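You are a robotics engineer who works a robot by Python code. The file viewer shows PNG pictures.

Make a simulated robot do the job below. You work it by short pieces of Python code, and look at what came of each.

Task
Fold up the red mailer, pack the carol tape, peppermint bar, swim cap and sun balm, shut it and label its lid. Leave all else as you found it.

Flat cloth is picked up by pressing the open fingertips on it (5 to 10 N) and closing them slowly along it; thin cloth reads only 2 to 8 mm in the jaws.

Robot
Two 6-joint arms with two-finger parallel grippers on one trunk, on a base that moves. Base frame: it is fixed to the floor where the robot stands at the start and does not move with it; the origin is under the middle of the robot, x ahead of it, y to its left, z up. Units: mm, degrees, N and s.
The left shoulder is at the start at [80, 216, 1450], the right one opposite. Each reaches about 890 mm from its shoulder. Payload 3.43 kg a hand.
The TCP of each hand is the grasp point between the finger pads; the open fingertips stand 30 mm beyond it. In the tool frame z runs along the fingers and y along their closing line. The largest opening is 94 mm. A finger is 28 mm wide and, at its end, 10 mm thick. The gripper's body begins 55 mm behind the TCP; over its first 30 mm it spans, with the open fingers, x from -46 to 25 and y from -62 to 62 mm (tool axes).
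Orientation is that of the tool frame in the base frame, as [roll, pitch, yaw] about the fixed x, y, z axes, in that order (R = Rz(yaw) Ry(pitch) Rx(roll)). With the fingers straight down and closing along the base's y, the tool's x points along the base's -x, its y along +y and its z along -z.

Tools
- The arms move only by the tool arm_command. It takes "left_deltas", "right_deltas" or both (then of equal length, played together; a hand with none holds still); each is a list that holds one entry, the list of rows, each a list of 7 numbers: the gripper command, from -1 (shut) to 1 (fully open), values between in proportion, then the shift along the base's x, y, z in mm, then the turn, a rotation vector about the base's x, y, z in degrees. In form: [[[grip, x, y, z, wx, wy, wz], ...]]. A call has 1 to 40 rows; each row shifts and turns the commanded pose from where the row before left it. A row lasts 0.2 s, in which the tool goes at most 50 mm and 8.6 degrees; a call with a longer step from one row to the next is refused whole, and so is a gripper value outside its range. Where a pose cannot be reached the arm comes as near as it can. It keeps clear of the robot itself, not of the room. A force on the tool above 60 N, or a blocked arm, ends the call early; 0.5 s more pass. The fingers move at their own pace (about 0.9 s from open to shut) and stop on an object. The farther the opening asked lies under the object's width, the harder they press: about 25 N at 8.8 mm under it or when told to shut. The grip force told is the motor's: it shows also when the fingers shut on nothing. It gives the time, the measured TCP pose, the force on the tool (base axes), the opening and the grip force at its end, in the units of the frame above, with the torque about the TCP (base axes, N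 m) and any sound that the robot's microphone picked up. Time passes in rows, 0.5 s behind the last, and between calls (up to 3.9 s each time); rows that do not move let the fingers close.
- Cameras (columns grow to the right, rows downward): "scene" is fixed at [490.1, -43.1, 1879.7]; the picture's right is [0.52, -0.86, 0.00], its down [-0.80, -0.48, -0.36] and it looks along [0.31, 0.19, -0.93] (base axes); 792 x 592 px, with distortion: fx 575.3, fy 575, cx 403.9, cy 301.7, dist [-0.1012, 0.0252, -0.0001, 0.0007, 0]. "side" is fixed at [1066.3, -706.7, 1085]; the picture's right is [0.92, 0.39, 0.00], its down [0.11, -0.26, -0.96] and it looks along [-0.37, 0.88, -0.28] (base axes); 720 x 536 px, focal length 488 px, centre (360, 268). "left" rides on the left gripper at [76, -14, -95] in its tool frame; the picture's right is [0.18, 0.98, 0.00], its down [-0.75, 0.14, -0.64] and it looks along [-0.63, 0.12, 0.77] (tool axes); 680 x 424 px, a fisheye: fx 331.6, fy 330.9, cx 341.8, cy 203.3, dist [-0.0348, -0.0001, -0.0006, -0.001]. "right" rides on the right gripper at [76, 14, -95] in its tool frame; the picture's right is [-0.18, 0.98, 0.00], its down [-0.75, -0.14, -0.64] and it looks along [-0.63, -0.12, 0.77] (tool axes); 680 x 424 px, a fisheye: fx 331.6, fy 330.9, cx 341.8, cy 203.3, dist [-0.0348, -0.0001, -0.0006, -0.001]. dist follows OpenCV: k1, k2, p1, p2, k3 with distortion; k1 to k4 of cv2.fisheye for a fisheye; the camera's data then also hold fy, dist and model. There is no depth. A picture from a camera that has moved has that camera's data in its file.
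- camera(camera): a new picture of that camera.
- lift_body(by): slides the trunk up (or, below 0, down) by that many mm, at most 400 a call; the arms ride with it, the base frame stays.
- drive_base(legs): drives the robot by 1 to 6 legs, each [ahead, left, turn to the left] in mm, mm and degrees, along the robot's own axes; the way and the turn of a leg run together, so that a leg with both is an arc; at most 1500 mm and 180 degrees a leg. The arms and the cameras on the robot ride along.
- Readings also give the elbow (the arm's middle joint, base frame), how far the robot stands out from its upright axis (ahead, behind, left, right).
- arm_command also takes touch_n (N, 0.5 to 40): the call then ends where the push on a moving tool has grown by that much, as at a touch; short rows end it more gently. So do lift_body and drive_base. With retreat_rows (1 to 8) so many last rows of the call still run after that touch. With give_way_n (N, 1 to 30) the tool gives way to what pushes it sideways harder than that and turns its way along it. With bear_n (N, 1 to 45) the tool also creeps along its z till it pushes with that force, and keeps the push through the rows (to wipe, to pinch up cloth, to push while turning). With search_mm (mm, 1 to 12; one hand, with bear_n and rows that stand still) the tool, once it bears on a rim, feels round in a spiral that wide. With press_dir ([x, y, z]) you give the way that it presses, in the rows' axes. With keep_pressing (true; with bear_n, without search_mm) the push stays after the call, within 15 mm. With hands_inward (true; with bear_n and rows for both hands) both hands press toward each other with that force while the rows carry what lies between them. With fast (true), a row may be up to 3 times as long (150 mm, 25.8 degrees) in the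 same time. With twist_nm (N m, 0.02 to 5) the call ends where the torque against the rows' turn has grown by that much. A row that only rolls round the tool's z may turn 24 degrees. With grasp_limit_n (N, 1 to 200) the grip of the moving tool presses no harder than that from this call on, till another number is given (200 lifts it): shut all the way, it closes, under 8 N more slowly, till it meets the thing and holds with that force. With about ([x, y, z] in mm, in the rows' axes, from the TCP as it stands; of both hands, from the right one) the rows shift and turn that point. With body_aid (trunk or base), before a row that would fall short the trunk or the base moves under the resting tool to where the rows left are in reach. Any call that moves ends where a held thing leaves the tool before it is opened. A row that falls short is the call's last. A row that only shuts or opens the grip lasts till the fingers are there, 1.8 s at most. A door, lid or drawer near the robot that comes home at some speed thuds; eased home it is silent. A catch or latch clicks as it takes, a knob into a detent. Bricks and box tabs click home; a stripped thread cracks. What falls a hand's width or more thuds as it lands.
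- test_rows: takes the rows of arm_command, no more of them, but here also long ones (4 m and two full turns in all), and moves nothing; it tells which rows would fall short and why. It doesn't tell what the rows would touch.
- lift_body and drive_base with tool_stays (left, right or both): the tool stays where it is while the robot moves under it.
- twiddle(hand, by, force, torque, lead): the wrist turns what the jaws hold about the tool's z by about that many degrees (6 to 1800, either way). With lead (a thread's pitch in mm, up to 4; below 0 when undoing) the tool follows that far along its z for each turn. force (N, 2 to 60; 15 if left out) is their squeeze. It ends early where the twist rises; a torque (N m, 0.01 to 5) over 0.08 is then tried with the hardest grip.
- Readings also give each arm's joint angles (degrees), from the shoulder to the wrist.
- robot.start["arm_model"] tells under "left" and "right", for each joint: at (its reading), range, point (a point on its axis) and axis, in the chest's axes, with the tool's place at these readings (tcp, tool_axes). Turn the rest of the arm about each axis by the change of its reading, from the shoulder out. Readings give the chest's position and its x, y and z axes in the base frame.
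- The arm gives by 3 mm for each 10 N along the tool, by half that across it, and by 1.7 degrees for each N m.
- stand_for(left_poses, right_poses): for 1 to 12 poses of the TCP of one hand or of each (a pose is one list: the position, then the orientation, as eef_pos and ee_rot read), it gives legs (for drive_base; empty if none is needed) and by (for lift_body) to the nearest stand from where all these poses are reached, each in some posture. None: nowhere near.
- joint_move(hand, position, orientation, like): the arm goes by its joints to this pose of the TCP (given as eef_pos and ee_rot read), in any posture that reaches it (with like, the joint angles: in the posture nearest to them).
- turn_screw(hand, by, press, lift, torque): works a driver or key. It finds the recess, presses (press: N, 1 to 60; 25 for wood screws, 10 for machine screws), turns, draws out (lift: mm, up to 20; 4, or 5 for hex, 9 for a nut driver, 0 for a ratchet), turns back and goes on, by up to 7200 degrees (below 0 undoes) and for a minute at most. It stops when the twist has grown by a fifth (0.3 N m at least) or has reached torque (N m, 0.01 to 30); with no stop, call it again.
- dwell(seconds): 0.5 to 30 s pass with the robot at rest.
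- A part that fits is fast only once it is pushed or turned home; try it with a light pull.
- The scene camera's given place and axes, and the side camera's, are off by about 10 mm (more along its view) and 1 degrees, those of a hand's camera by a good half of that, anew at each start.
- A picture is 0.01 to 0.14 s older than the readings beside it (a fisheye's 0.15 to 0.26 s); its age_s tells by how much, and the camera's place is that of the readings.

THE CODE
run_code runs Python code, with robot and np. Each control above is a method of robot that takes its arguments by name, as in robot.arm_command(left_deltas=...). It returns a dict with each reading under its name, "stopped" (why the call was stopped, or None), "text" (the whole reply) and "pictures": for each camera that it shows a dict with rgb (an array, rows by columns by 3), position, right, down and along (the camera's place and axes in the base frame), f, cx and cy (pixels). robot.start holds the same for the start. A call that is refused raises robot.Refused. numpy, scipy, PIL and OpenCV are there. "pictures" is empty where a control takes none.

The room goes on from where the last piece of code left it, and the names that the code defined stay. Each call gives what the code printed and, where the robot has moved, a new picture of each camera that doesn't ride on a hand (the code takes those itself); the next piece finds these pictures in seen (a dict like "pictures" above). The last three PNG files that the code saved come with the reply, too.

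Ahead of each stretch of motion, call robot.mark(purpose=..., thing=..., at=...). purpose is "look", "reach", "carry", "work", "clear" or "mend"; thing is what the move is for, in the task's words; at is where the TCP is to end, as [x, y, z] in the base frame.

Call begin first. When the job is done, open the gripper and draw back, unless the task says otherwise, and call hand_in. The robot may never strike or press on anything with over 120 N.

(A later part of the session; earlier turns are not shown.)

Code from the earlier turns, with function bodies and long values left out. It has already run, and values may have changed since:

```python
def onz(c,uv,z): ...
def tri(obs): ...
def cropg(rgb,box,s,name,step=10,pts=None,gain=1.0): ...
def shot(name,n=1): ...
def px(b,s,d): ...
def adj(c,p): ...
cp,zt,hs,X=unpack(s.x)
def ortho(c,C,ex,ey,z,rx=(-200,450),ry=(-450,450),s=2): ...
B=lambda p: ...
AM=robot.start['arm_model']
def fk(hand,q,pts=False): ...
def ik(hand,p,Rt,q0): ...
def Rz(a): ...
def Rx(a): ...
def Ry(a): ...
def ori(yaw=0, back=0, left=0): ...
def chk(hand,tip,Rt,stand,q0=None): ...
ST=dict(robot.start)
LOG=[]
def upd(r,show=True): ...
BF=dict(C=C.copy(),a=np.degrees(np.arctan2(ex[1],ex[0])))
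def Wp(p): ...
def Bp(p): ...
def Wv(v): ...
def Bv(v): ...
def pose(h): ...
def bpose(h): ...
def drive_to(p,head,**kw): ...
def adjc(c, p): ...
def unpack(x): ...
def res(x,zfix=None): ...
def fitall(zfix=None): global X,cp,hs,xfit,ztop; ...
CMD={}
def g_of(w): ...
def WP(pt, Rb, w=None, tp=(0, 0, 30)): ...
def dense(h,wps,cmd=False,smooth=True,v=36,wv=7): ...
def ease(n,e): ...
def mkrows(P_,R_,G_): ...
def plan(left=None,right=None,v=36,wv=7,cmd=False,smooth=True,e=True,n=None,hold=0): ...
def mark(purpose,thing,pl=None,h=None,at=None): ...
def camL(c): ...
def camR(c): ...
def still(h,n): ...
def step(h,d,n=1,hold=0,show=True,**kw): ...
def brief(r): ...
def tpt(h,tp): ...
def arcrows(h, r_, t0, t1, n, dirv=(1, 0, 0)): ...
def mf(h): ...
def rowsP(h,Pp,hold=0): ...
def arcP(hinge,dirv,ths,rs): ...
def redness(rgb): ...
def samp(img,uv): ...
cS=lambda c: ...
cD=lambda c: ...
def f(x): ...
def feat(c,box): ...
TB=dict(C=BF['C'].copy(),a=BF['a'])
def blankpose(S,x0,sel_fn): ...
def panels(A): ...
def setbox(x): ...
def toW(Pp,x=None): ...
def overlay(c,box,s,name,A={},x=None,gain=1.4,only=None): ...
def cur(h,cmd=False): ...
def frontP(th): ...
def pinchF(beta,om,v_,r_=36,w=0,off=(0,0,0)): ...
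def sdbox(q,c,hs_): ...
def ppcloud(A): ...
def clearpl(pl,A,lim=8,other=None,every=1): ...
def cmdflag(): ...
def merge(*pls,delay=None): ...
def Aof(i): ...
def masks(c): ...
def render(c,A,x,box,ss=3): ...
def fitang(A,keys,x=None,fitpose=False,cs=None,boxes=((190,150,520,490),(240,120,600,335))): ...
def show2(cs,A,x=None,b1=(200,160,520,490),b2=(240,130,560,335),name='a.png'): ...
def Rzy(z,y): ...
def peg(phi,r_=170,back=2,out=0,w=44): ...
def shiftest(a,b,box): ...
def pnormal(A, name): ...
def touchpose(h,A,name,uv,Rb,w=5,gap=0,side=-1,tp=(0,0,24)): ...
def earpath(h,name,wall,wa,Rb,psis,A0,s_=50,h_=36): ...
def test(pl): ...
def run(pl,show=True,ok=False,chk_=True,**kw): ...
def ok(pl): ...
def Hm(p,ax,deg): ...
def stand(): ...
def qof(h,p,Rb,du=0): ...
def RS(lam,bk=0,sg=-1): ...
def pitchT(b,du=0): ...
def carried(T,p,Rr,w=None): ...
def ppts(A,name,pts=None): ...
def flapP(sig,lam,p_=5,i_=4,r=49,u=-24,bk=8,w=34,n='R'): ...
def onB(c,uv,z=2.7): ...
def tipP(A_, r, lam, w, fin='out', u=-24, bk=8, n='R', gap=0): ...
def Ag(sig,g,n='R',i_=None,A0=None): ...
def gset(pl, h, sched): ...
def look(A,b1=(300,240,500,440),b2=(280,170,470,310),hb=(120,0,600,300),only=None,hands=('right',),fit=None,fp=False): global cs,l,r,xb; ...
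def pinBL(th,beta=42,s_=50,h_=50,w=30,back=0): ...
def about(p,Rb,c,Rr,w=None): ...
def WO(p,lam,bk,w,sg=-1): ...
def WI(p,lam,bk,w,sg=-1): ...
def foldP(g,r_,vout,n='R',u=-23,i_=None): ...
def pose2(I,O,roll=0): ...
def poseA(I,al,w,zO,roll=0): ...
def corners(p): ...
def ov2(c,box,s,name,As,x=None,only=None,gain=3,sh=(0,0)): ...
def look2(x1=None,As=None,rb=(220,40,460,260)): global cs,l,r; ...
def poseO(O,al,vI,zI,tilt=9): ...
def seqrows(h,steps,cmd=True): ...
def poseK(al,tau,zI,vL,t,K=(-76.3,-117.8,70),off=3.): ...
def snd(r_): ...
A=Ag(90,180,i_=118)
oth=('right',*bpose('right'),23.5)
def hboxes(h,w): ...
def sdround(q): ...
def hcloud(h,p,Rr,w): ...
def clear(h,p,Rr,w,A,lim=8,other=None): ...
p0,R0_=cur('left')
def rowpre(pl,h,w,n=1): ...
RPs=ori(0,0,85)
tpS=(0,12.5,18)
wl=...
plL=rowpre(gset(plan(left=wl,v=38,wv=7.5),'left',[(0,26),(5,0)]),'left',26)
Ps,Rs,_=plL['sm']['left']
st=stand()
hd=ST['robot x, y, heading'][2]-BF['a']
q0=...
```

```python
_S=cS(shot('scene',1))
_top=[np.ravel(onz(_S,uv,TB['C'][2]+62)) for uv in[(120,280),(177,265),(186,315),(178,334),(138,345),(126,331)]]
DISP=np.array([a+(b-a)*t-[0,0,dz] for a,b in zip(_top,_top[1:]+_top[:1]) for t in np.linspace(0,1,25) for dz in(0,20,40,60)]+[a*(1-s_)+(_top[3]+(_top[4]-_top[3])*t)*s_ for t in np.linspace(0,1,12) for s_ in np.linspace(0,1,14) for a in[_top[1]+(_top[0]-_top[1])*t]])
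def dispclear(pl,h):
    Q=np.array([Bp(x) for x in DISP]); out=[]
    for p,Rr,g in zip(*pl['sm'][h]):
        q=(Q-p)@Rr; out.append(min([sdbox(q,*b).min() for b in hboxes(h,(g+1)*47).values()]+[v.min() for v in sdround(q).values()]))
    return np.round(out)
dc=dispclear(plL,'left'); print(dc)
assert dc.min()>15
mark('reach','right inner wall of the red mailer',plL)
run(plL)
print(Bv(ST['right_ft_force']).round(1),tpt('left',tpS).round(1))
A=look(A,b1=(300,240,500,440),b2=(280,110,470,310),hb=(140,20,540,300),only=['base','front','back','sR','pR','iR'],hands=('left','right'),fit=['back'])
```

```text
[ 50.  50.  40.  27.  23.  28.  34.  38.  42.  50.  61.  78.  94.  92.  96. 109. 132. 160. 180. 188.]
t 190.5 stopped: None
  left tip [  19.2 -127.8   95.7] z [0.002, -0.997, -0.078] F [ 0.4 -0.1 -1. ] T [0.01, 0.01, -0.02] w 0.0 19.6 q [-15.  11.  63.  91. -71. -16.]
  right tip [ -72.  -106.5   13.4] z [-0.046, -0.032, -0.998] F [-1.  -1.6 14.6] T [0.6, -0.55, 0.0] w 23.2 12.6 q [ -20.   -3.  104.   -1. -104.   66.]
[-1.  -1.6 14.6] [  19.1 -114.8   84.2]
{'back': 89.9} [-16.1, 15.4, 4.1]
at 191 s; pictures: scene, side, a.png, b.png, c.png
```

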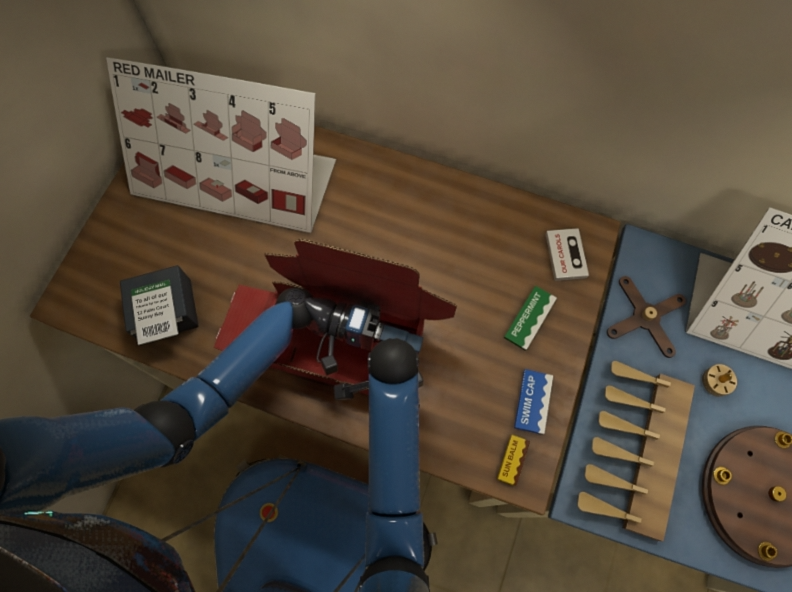

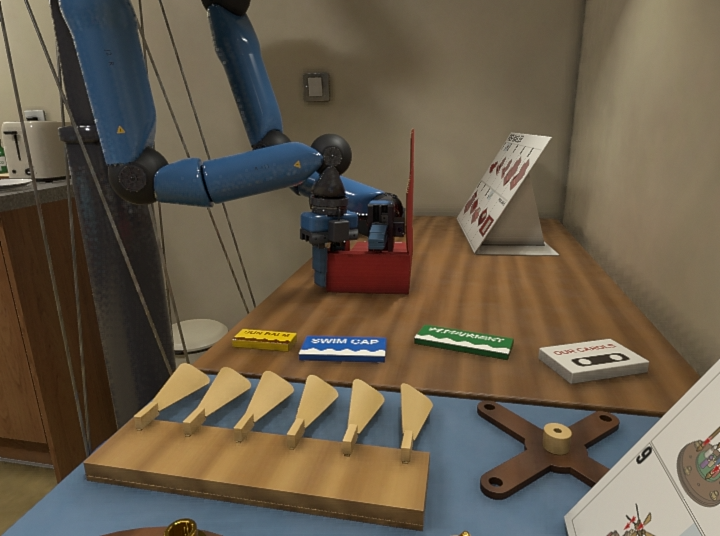

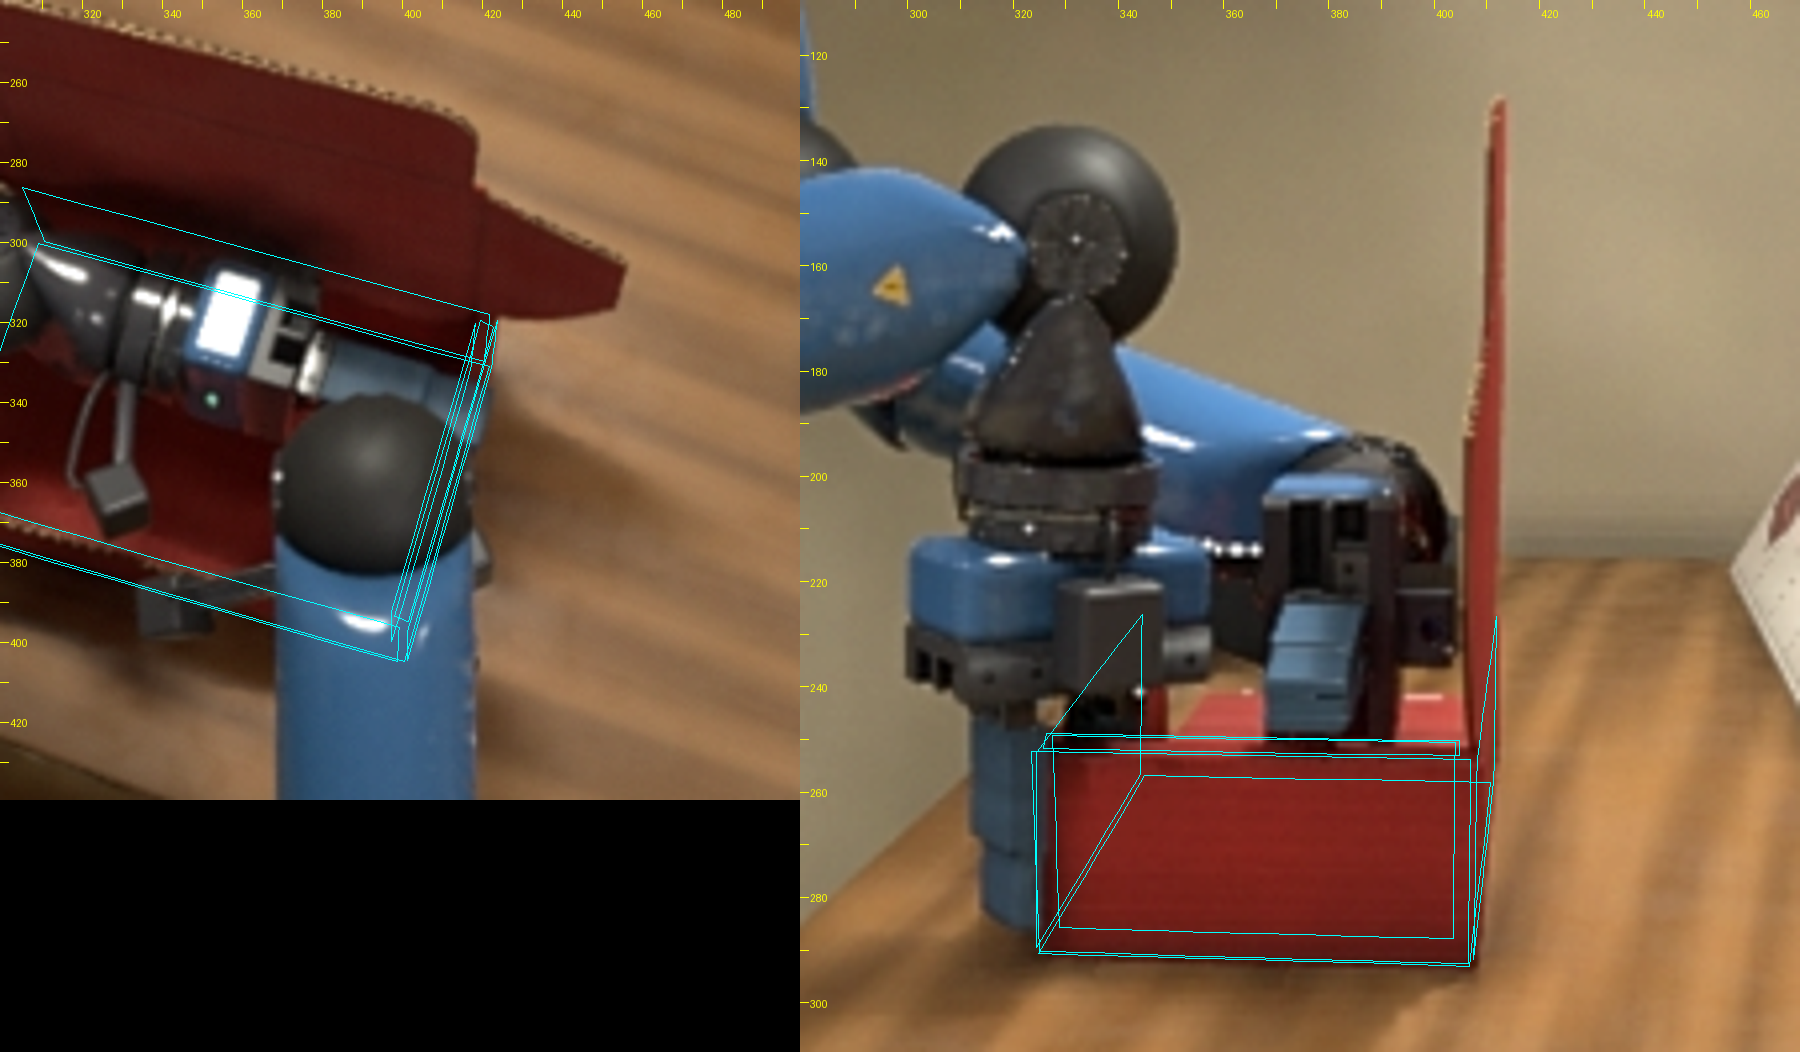

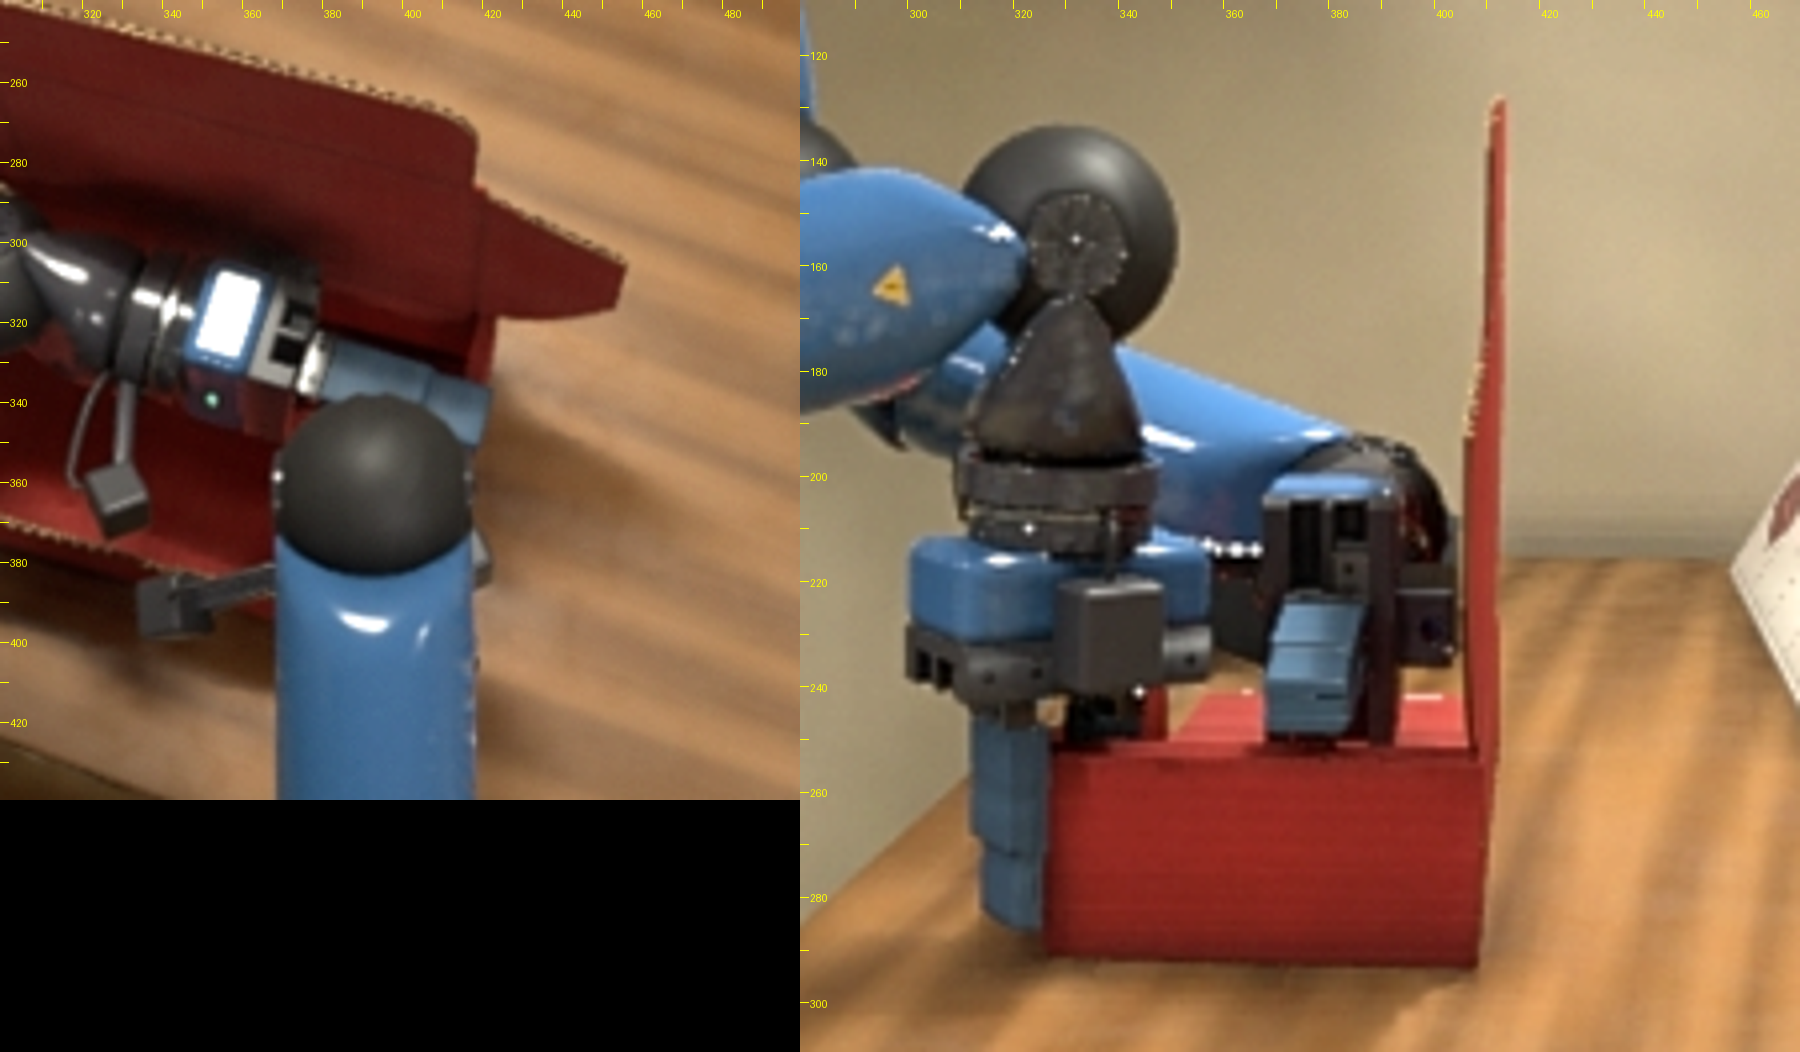

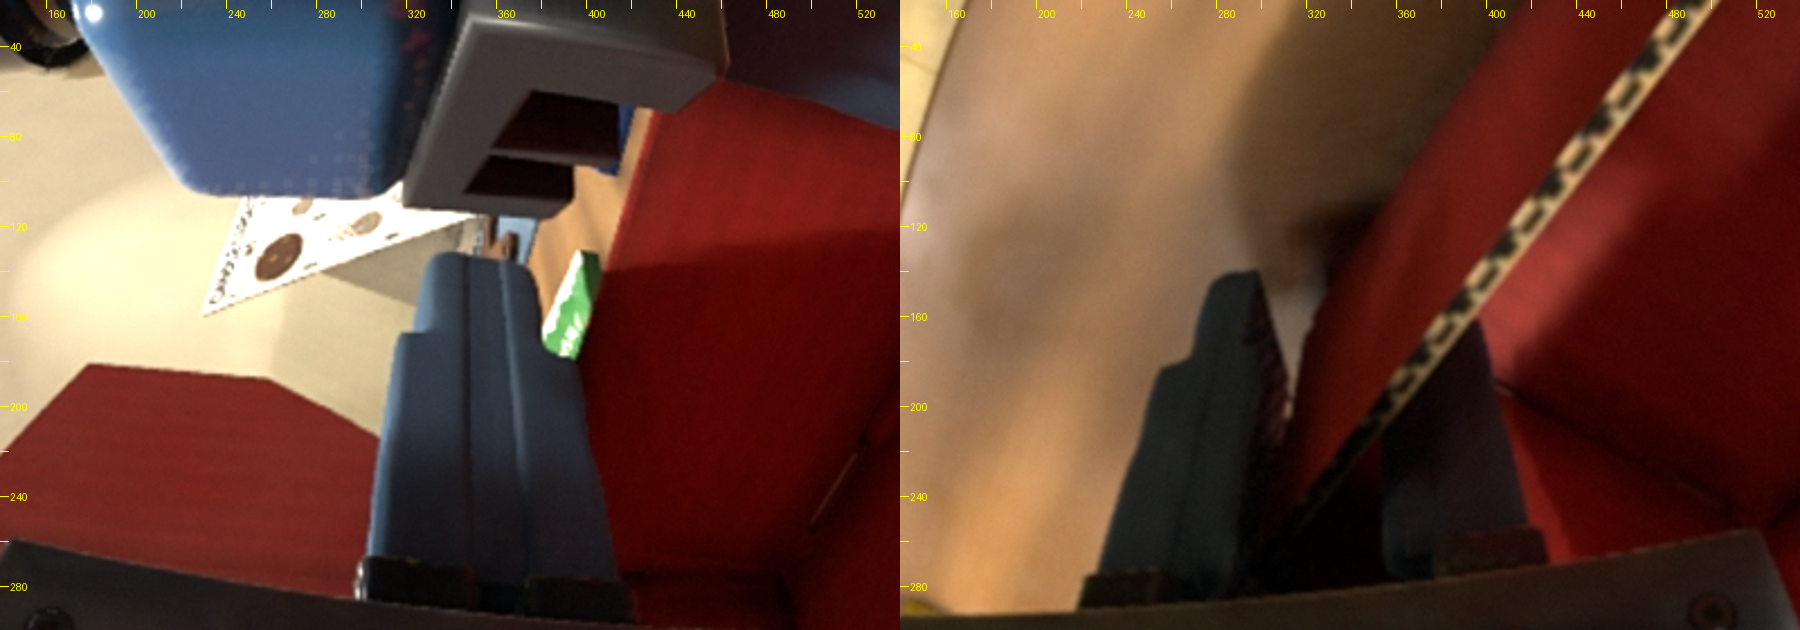

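```python
mark('work','right inner wall of the red mailer',at=bpose('left')[0]+[0,4,-11])
d=Wv([0,4,-4])
r_=robot.arm_command(left_deltas=[[[-1,*map(float,d),0,0,0]]+[[-1,0,0,0,0,0,0]]*5],bear_n=30,press_dir=[0,0,-1]); upd(r_); CMD.pop('left',None)
print(r_['text'].split('chest axes')[1], snd(r_)); print(mf('left').round(1),mf('right').round(1),tpt('left',(0,10,18)).round(1))
l=camL(shot('left',4)); r=camR(shot('right',4)); D_=cD(shot('side',3))
cropg(l['rgb'],(340,100,560,300),5,'a.png',gain=3); cropg(r['rgb'],(385,160,560,290),6,'b.png',gain=4); cropg(D_['rgb'],(310,215,425,305),9,'c.png',gain=2)
```

```text
t 191.9 stopped: None
  left tip [  19.2 -121.8   83.1] z [-0.005, -0.999, -0.049] F [-5.7  2.9 28.6] T [-0.54, 0.3, -0.1] w 0.0 18.9 q [-14.  13.  56.  94. -72. -21.]
  right tip [ -72.1 -107.5   11.2] z [-0.048, -0.033, -0.998] F [ 4.8 -2.7  8.5] T [0.63, -0.45, -0.05] w 23.7 12.8 q [ -20.   -3.  103.   -1. -104.   66.]
: [[0.9784, 0.2069, 0.0032], [-0.2069, 0.9784, -0.0007], [-0.0033, 0.0, 1.0]] []
[-4.2  1.  19. ] [ 2.8 -1.8  9.6] [  19.3 -109.3   73.7]
at 192 s; pictures: scene, side, a.png, b.png, c.png
```

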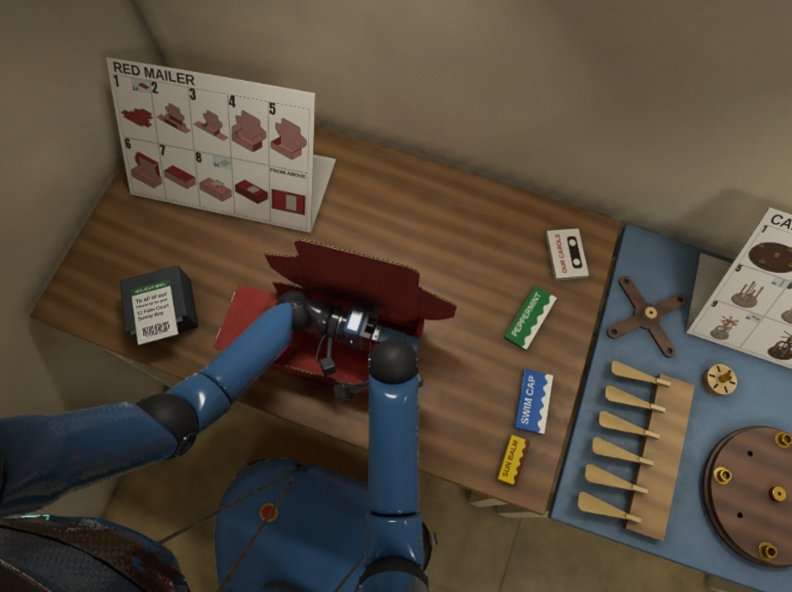

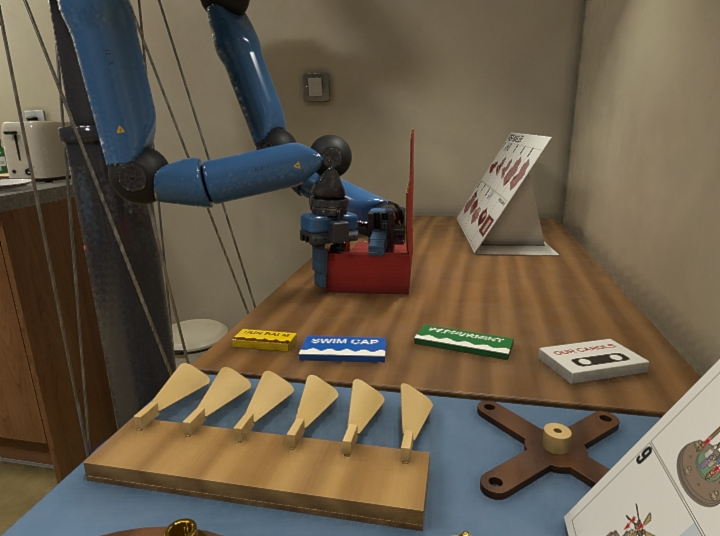

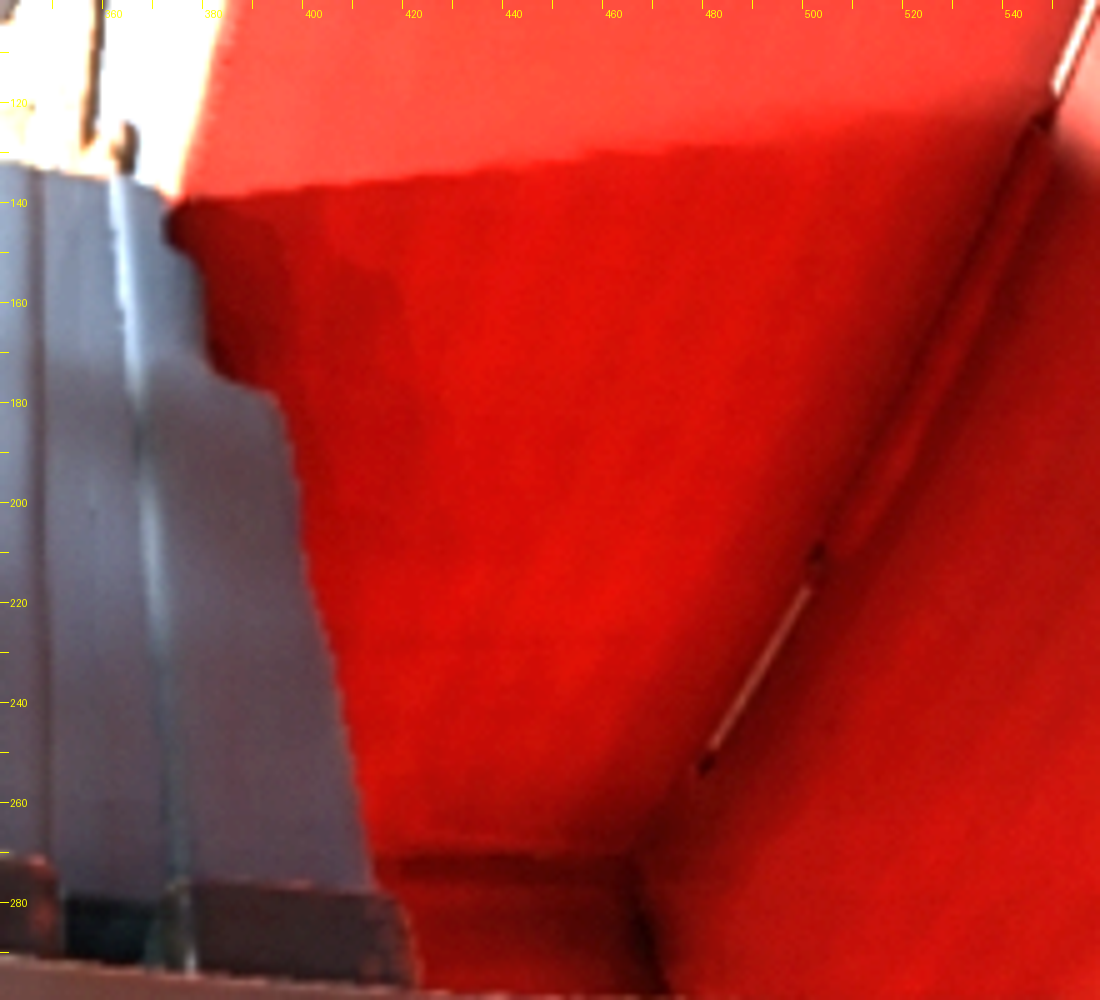

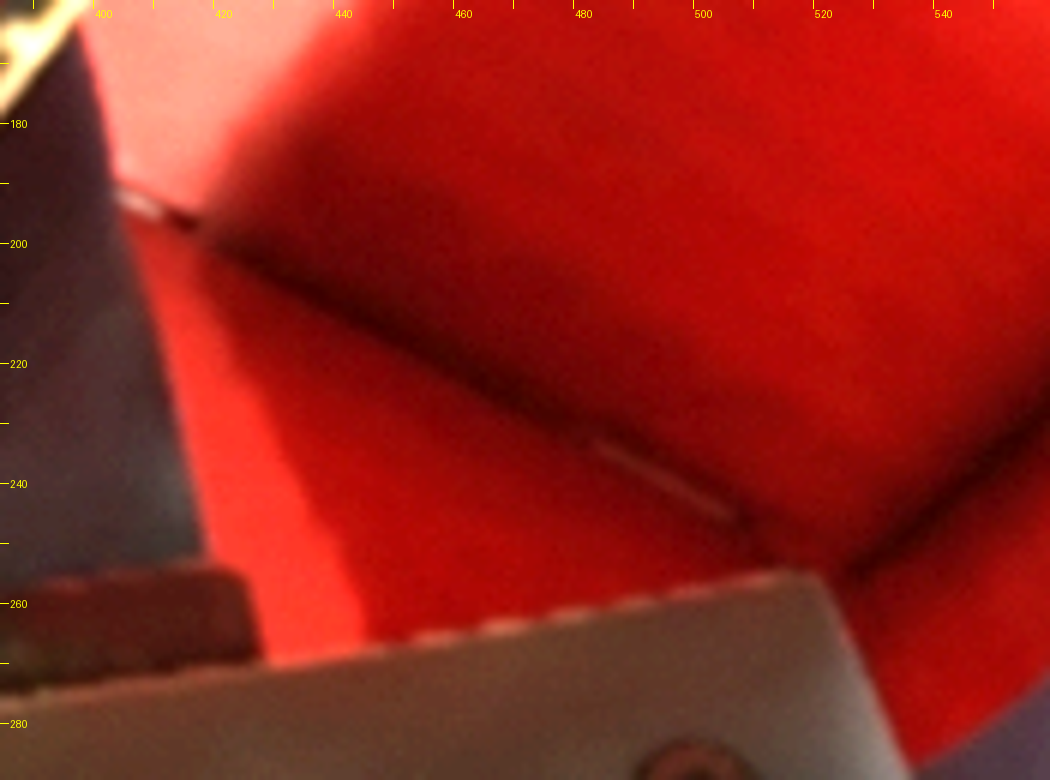

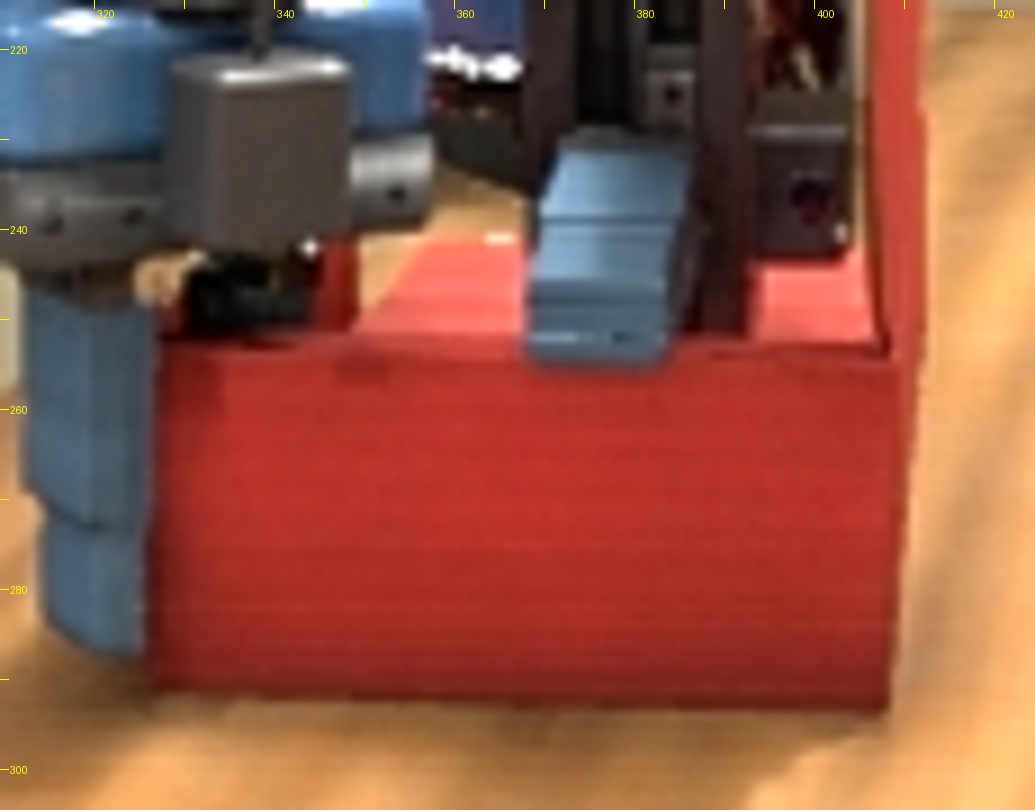

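```python
std=set(LOG[-2].keys())
for i,x in enumerate(LOG):
    ex_=[k for k in x if k not in std]; tl=[t for t in x['text'].split('\n') if ':' not in t or t.split(':')[0] not in std]
    if ex_ or tl: print(i,x.get('t'),ex_,[t[:110] for t in tl])
l=camL(shot('left',8))
cropg(l['rgb'],(465,195,525,270),14,'a.png',gain=5); cropg(l['rgb'],(525,40,600,135),11,'b.png',gain=2.2)
print(Bp(l['position']).round(1))
```

```text
about the tool's z of"] ['left_still pressing with: 25', "right joints allow a turn about the tool's z of: [230.0, -110.0]"]
39 106.1 ['left_still pressing with', "right joints allow a turn about the tool's z of"] ['left_still pressing with: 25', "right joints allow a turn about the tool's z of: [180.0, -160.0]"]
40 109.2 ['left_mean force', 'left_still pressing with', 'right_mean force', "right joints allow a turn about the tool's z of"] ['left_mean force: [0.14, -0.03, 25.41]', 'left_still pressing with: 25', 'right_mean force: [0.54, -1.3, 0.22]', "right joints allow a turn about the tool's z of: [170.0, -170.0]"]
41 111.3 ['left_still pressing with', 'right hand out of reach, approached as far as the arm can', "right joints allow a turn about the tool's z of"] ['left_still pressing with: 25', 'right hand out of reach, approached as far as the arm can: row 8 (row 8: joint 5 at its end (1 is at the shoul', "right joints allow a turn about the tool's z of: [180.0, -150.0]"]
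42 114.3 ['left_mean force', 'left_still pressing with', 'right_mean force', "right joints allow a turn about the tool's z of"] ['left_mean force: [-0.35, -0.04, 25.04]', 'left_still pressing with: 25', 'right_mean force: [-0.12, -0.17, -0.08]', "right joints allow a turn about the tool's z of: [170.0, -170.0]"]
43 116.5 ['left_still pressing with', "right joints allow a turn about the tool's z of"] ['left_still pressing with: 25', "right joints allow a turn about the tool's z of: [160.0, -170.0]"]
44 119.3 ['left_mean force', 'left_still pressing with', 'right_mean force', "right joints allow a turn about the tool's z of"] ['left_mean force: [-0.32, 0.09, 25.28]', 'left_still pressing with: 25', 'right_mean force: [0.34, -0.55, 1.06]', "right joints allow a turn about the tool's z of: [150.0, -190.0]"]
45 120.7 ['left_still pressing with', "right joints allow a turn about the tool's z of"] ['left_still pressing with: 25', "right joints allow a turn about the tool's z of: [160.0, -170.0]"]
47 126.6 ["right joints allow a turn about the tool's z of"] ["right joints allow a turn about the tool's z of: [210.0, -130.0]"]
48 127.4 ['left_mean force', 'right_mean force'] ['left_mean force: [0.08, -0.15, 0.18]', 'right_mean force: [-0.06, 0.09, -0.15]']
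50 130.9 ["right joints allow a turn about the tool's z of"] ["right joints allow a turn about the tool's z of: [210.0, -130.0]"]
53 135.8 ['left_mean force', 'left_still pressing with', 'right_mean force'] ['left_mean force: [-2.44, 1.28, 12.88]', 'left_still pressing with: 25', 'right_mean force: [0.15, 0.03, -0.42]']
54 138.5 ['left_mean force', 'left_still pressing with', 'right_mean force', "right joints allow a turn about the tool's z of"] ['left_mean force: [-4.86, 2.97, 25.0]', 'left_still pressing with: 25', 'right_mean force: [0.57, -1.03, -0.03]', "right joints allow a turn about the tool's z of: [170.0, -160.0]"]
55 140.7 ['left_mean force', 'left_still pressing with', 'right_mean force', "right joints allow a turn about the tool's z of"] ['left_mean force: [-4.45, 2.74, 24.96]', 'left_still pressing with: 25', 'right_mean force: [-0.05, -1.26, 0.08]', "right joints allow a turn about the tool's z of: [160.0, -180.0]"]
56 142.7 ['left_mean force', 'left_still pressing with', 'right_mean force'] ['left_mean force: [-6.63, 1.06, 26.05]', 'left_still pressing with: 25', 'right_mean force: [0.41, -0.37, 0.39]']
57 144.8 ['left_mean force', 'left_still pressing with', 'right_mean force', "right joints allow a turn about the tool's z of"] ['left_mean force: [-6.39, -0.07, 24.7]', 'left_still pressing with: 25', 'right_mean force: [0.01, -0.03, 4.19]', "right joints allow a turn about the tool's z of: [150.0, -180.0]"]
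58 146.3 ['left_mean force', 'left_still pressing with', 'right_mean force', "right joints allow a turn about the tool's z of"] ['left_mean force: [-5.05, -0.14, 23.9]', 'left_still pressing with: 25', 'right_mean force: [-0.85, 1.08, 18.23]', "right joints allow a turn about the tool's z of: [150.0, -180.0]"]
59 149.7 ["right joints allow a turn about the tool's z of"] ["right joints allow a turn about the tool's z of: [150.0, -180.0]"]
61 153.5 ['left_mean force', 'right_mean force'] ['left_mean force: [-0.12, 0.22, 0.21]', 'right_mean force: [-2.86, 0.19, 7.21]']
62 155.6 ['left_mean force', 'right_mean force', "right joints allow a turn about the tool's z of"] ['left_mean force: [-0.28, 0.1, 3.0]', 'right_mean force: [0.79, 0.09, 2.64]', "right joints allow a turn about the tool's z of: [150.0, -190.0]"]
63 158.5 ["right joints allow a turn about the tool's z of"] ["right joints allow a turn about the tool's z of: [150.0, -190.0]"]
64 160.3 ["right joints allow a turn about the tool's z of", 'stopped in row 4 (right hand)'] ["right joints allow a turn about the tool's z of: [150.0, -190.0]", 'stopped in row 4 (right hand): the force on the tool changed by as much as was asked; the commanded pose now l']
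65 163.7 ['left_mean force', 'right_mean force', "right joints allow a turn about the tool's z of"] ['left_mean force: [-0.35, -1.19, 0.61]', 'right_mean force: [1.35, 0.54, 3.37]', "right joints allow a turn about the tool's z of: [80.0, -260.0]"]
66 165.4 ['left_mean force', 'right_mean force', "right joints allow a turn about the tool's z of"] ['left_mean force: [0.56, 1.42, -0.07]', 'right_mean force: [-1.76, -1.99, 2.47]', "right joints allow a turn about the tool's z of: [100.0, -230.0]"]
67 166.9 ['left_mean force', 'right_mean force', "right joints allow a turn about the tool's z of"] ['left_mean force: [0.29, 1.43, 0.79]', 'right_mean force: [-0.67, -0.75, 1.84]', "right joints allow a turn about the tool's z of: [110.0, -220.0]"]
68 168.6 ["right joints allow a turn about the tool's z of"] ["right joints allow a turn about the tool's z of: [120.0, -210.0]"]
69 170.5 ['left_mean force', 'right_mean force', "right joints allow a turn about the tool's z of"] ['left_mean force: [2.69, 5.5, -0.52]', 'right_mean force: [-2.86, -5.98, 2.41]', "right joints allow a turn about the tool's z of: [120.0, -220.0]"]
70 172.0 ["right joints allow a turn about the tool's z of", 'stopped in row 5 (right hand)'] ["right joints allow a turn about the tool's z of: [110.0, -220.0]", 'stopped in row 5 (right hand): the force on the tool changed by as much as was asked; the commanded pose now l']
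71 173.9 ['left_mean force', 'right_mean force', "right joints allow a turn about the tool's z of"] ['left_mean force: [3.53, 10.21, -1.15]', 'right_mean force: [-3.54, -9.93, 0.09]', "right joints allow a turn about the tool's z of: [120.0, -210.0]"]
72 176.2 ['left_mean force', 'right_mean force', "right joints allow a turn about the tool's z of"] ['left_mean force: [2.83, 7.82, -0.45]', 'right_mean force: [-3.22, -8.12, 3.68]', "right joints allow a turn about the tool's z of: [130.0, -200.0]"]
73 178.4 ['left_mean force', 'right_mean force', "right joints allow a turn about the tool's z of"] ['left_mean force: [2.21, 7.92, -0.31]', 'right_mean force: [-3.08, -6.88, 6.59]', "right joints allow a turn about the tool's z of: [110.0, -220.0]"]
74 180.3 ['left_mean force', 'right_mean force', "right joints allow a turn about the tool's z of"] ['left_mean force: [2.14, 7.05, -0.81]', 'right_mean force: [-3.28, -5.16, 6.29]', "right joints allow a turn about the tool's z of: [110.0, -230.0]"]
75 182.4 ['left_mean force', 'right_mean force', "right joints allow a turn about the tool's z of"] ['left_mean force: [3.01, 7.7, -2.32]', 'right_mean force: [-7.68, -11.07, 21.52]', "right joints allow a turn about the tool's z of: [100.0, -240.0]"]
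76 184.5 ['left_mean force', 'right_mean force', "right joints allow a turn about the tool's z of"] ['left_mean force: [1.92, 6.38, -2.14]', 'right_mean force: [-2.34, -2.56, 16.18]', "right joints allow a turn about the tool's z of: [100.0, -230.0]"]
78 191.9 ['left_mean force', 'right_mean force'] ['left_mean force: [-4.3, -0.17, 19.01]', 'right_mean force: [3.22, -0.93, 9.6]']
[-54.8  -0.8 102.2]
at 192 s; pictures: a.png, b.png
```

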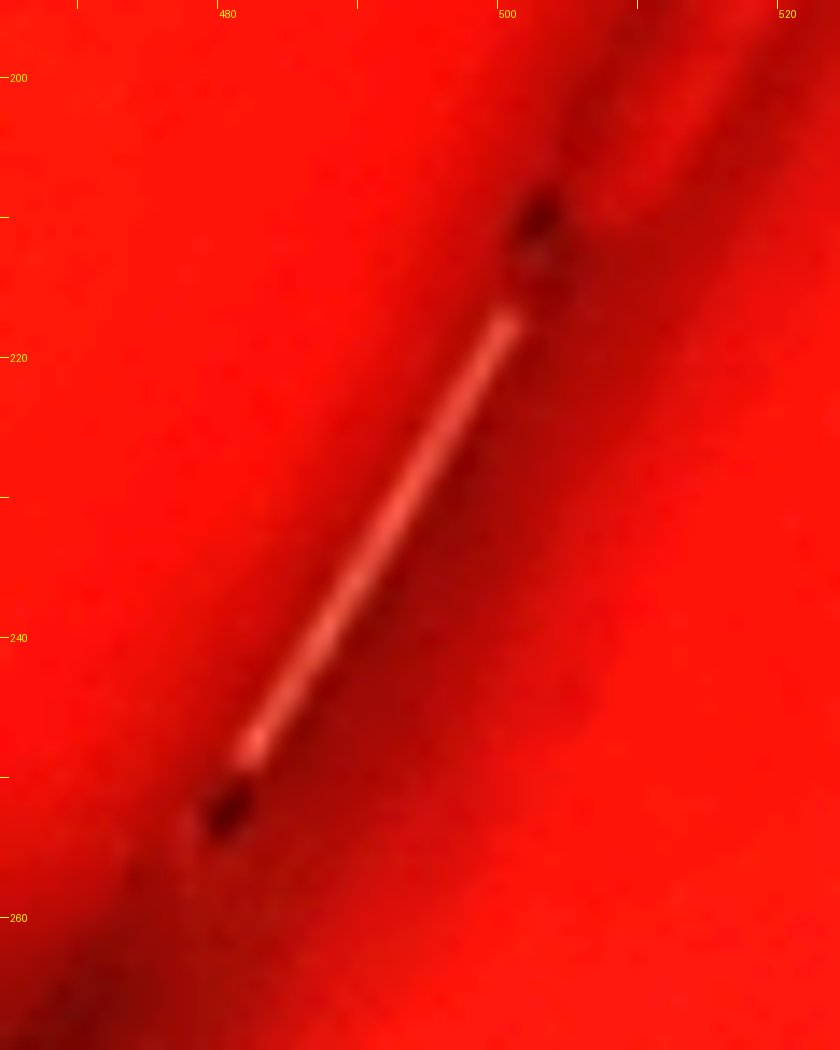

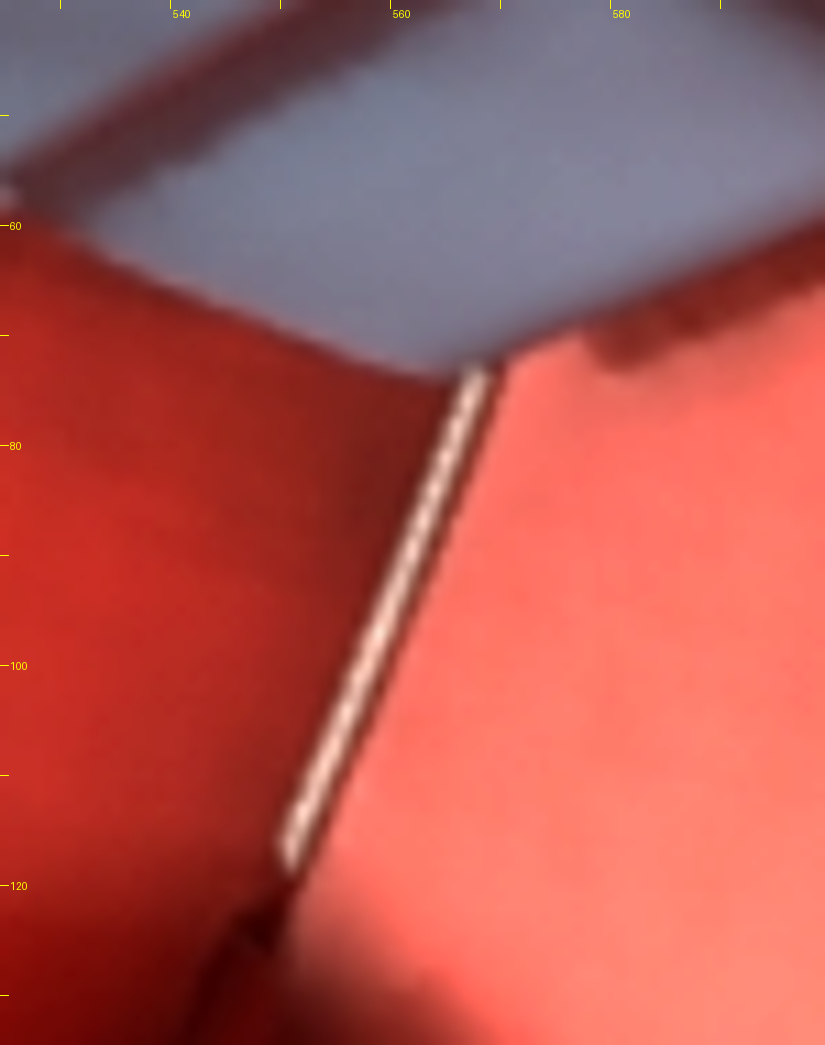

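```python
mark('work','right inner wall of the red mailer',at=bpose('left')[0]+[0,4,-2])
r_=upd(robot.arm_command(left_deltas=[[[-1,*map(float,Wv([0,.5,7])),0,0,0],[-1,*map(float,Wv([0,3,0])),0,0,0]]])); print(tpt('left',(0,10,30)).round(1))
r_=robot.arm_command(left_deltas=[[[-1,0,0,0,0,0,0]]*7],bear_n=40,press_dir=[0,0,-1]); upd(r_); CMD.pop('left',None)
print(r_['text'].split('chest axes')[1], snd(r_)); print(mf('left').round(1),mf('right').round(1),tpt('left',(0,10,30)).round(1))
l=camL(shot('left',6)); D_=cD(shot('side',3))
cropg(l['rgb'],(340,100,420,200),9,'a.png',gain=3); cropg(l['rgb'],(525,40,600,135),11,'b.png',gain=2.2); cropg(D_['rgb'],(310,215,425,305),9,'c.png',gain=2)
```

```text
t 192.7 stopped: None
  left tip [  19.3 -123.6   84.2] z [-0.003, -0.998, -0.061] F [-4.  -5.2 11.1] T [-0.28, 0.17, -0.08] w 0.0 19.9 q [-14.  12.  58.  93. -72. -20.]
  right tip [ -72.1 -107.5   11. ] z [-0.048, -0.033, -0.998] F [1.6 3.3 8.8] T [0.52, -0.55, -0.03] w 23.7 12.4 q [ -20.   -3.  103.   -1. -104.   66.]
[  19.3 -123.    74.2]
t 194.3 stopped: None
  left tip [  20.4 -122.7   82.5] z [-0.005, -0.999, -0.033] F [-9.8 -4.7 42.1] T [-0.92, 0.38, -0.12] w 0.0 19.5 q [-14.  14.  54.  95. -73. -23.]
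  right tip [ -72.  -107.4   10.9] z [-0.045, -0.031, -0.999] F [6.7 0.1 4.1] T [0.62, -0.38, -0.04] w 23.4 12.3 q [ -20.   -2.  103.   -1. -104.   66.]
  >> heard: click, click
: [[0.9784, 0.2067, 0.004], [-0.2067, 0.9784, -0.0001], [-0.004, -0.0007, 1.0]]
heard: click, click ['heard: click, click']
[-8.2 -4.2 34. ] [ 6.2 -0.4  5.1] [  20.4 -122.3   72.5]
at 194 s; pictures: scene, side, a.png, b.png, c.png
```

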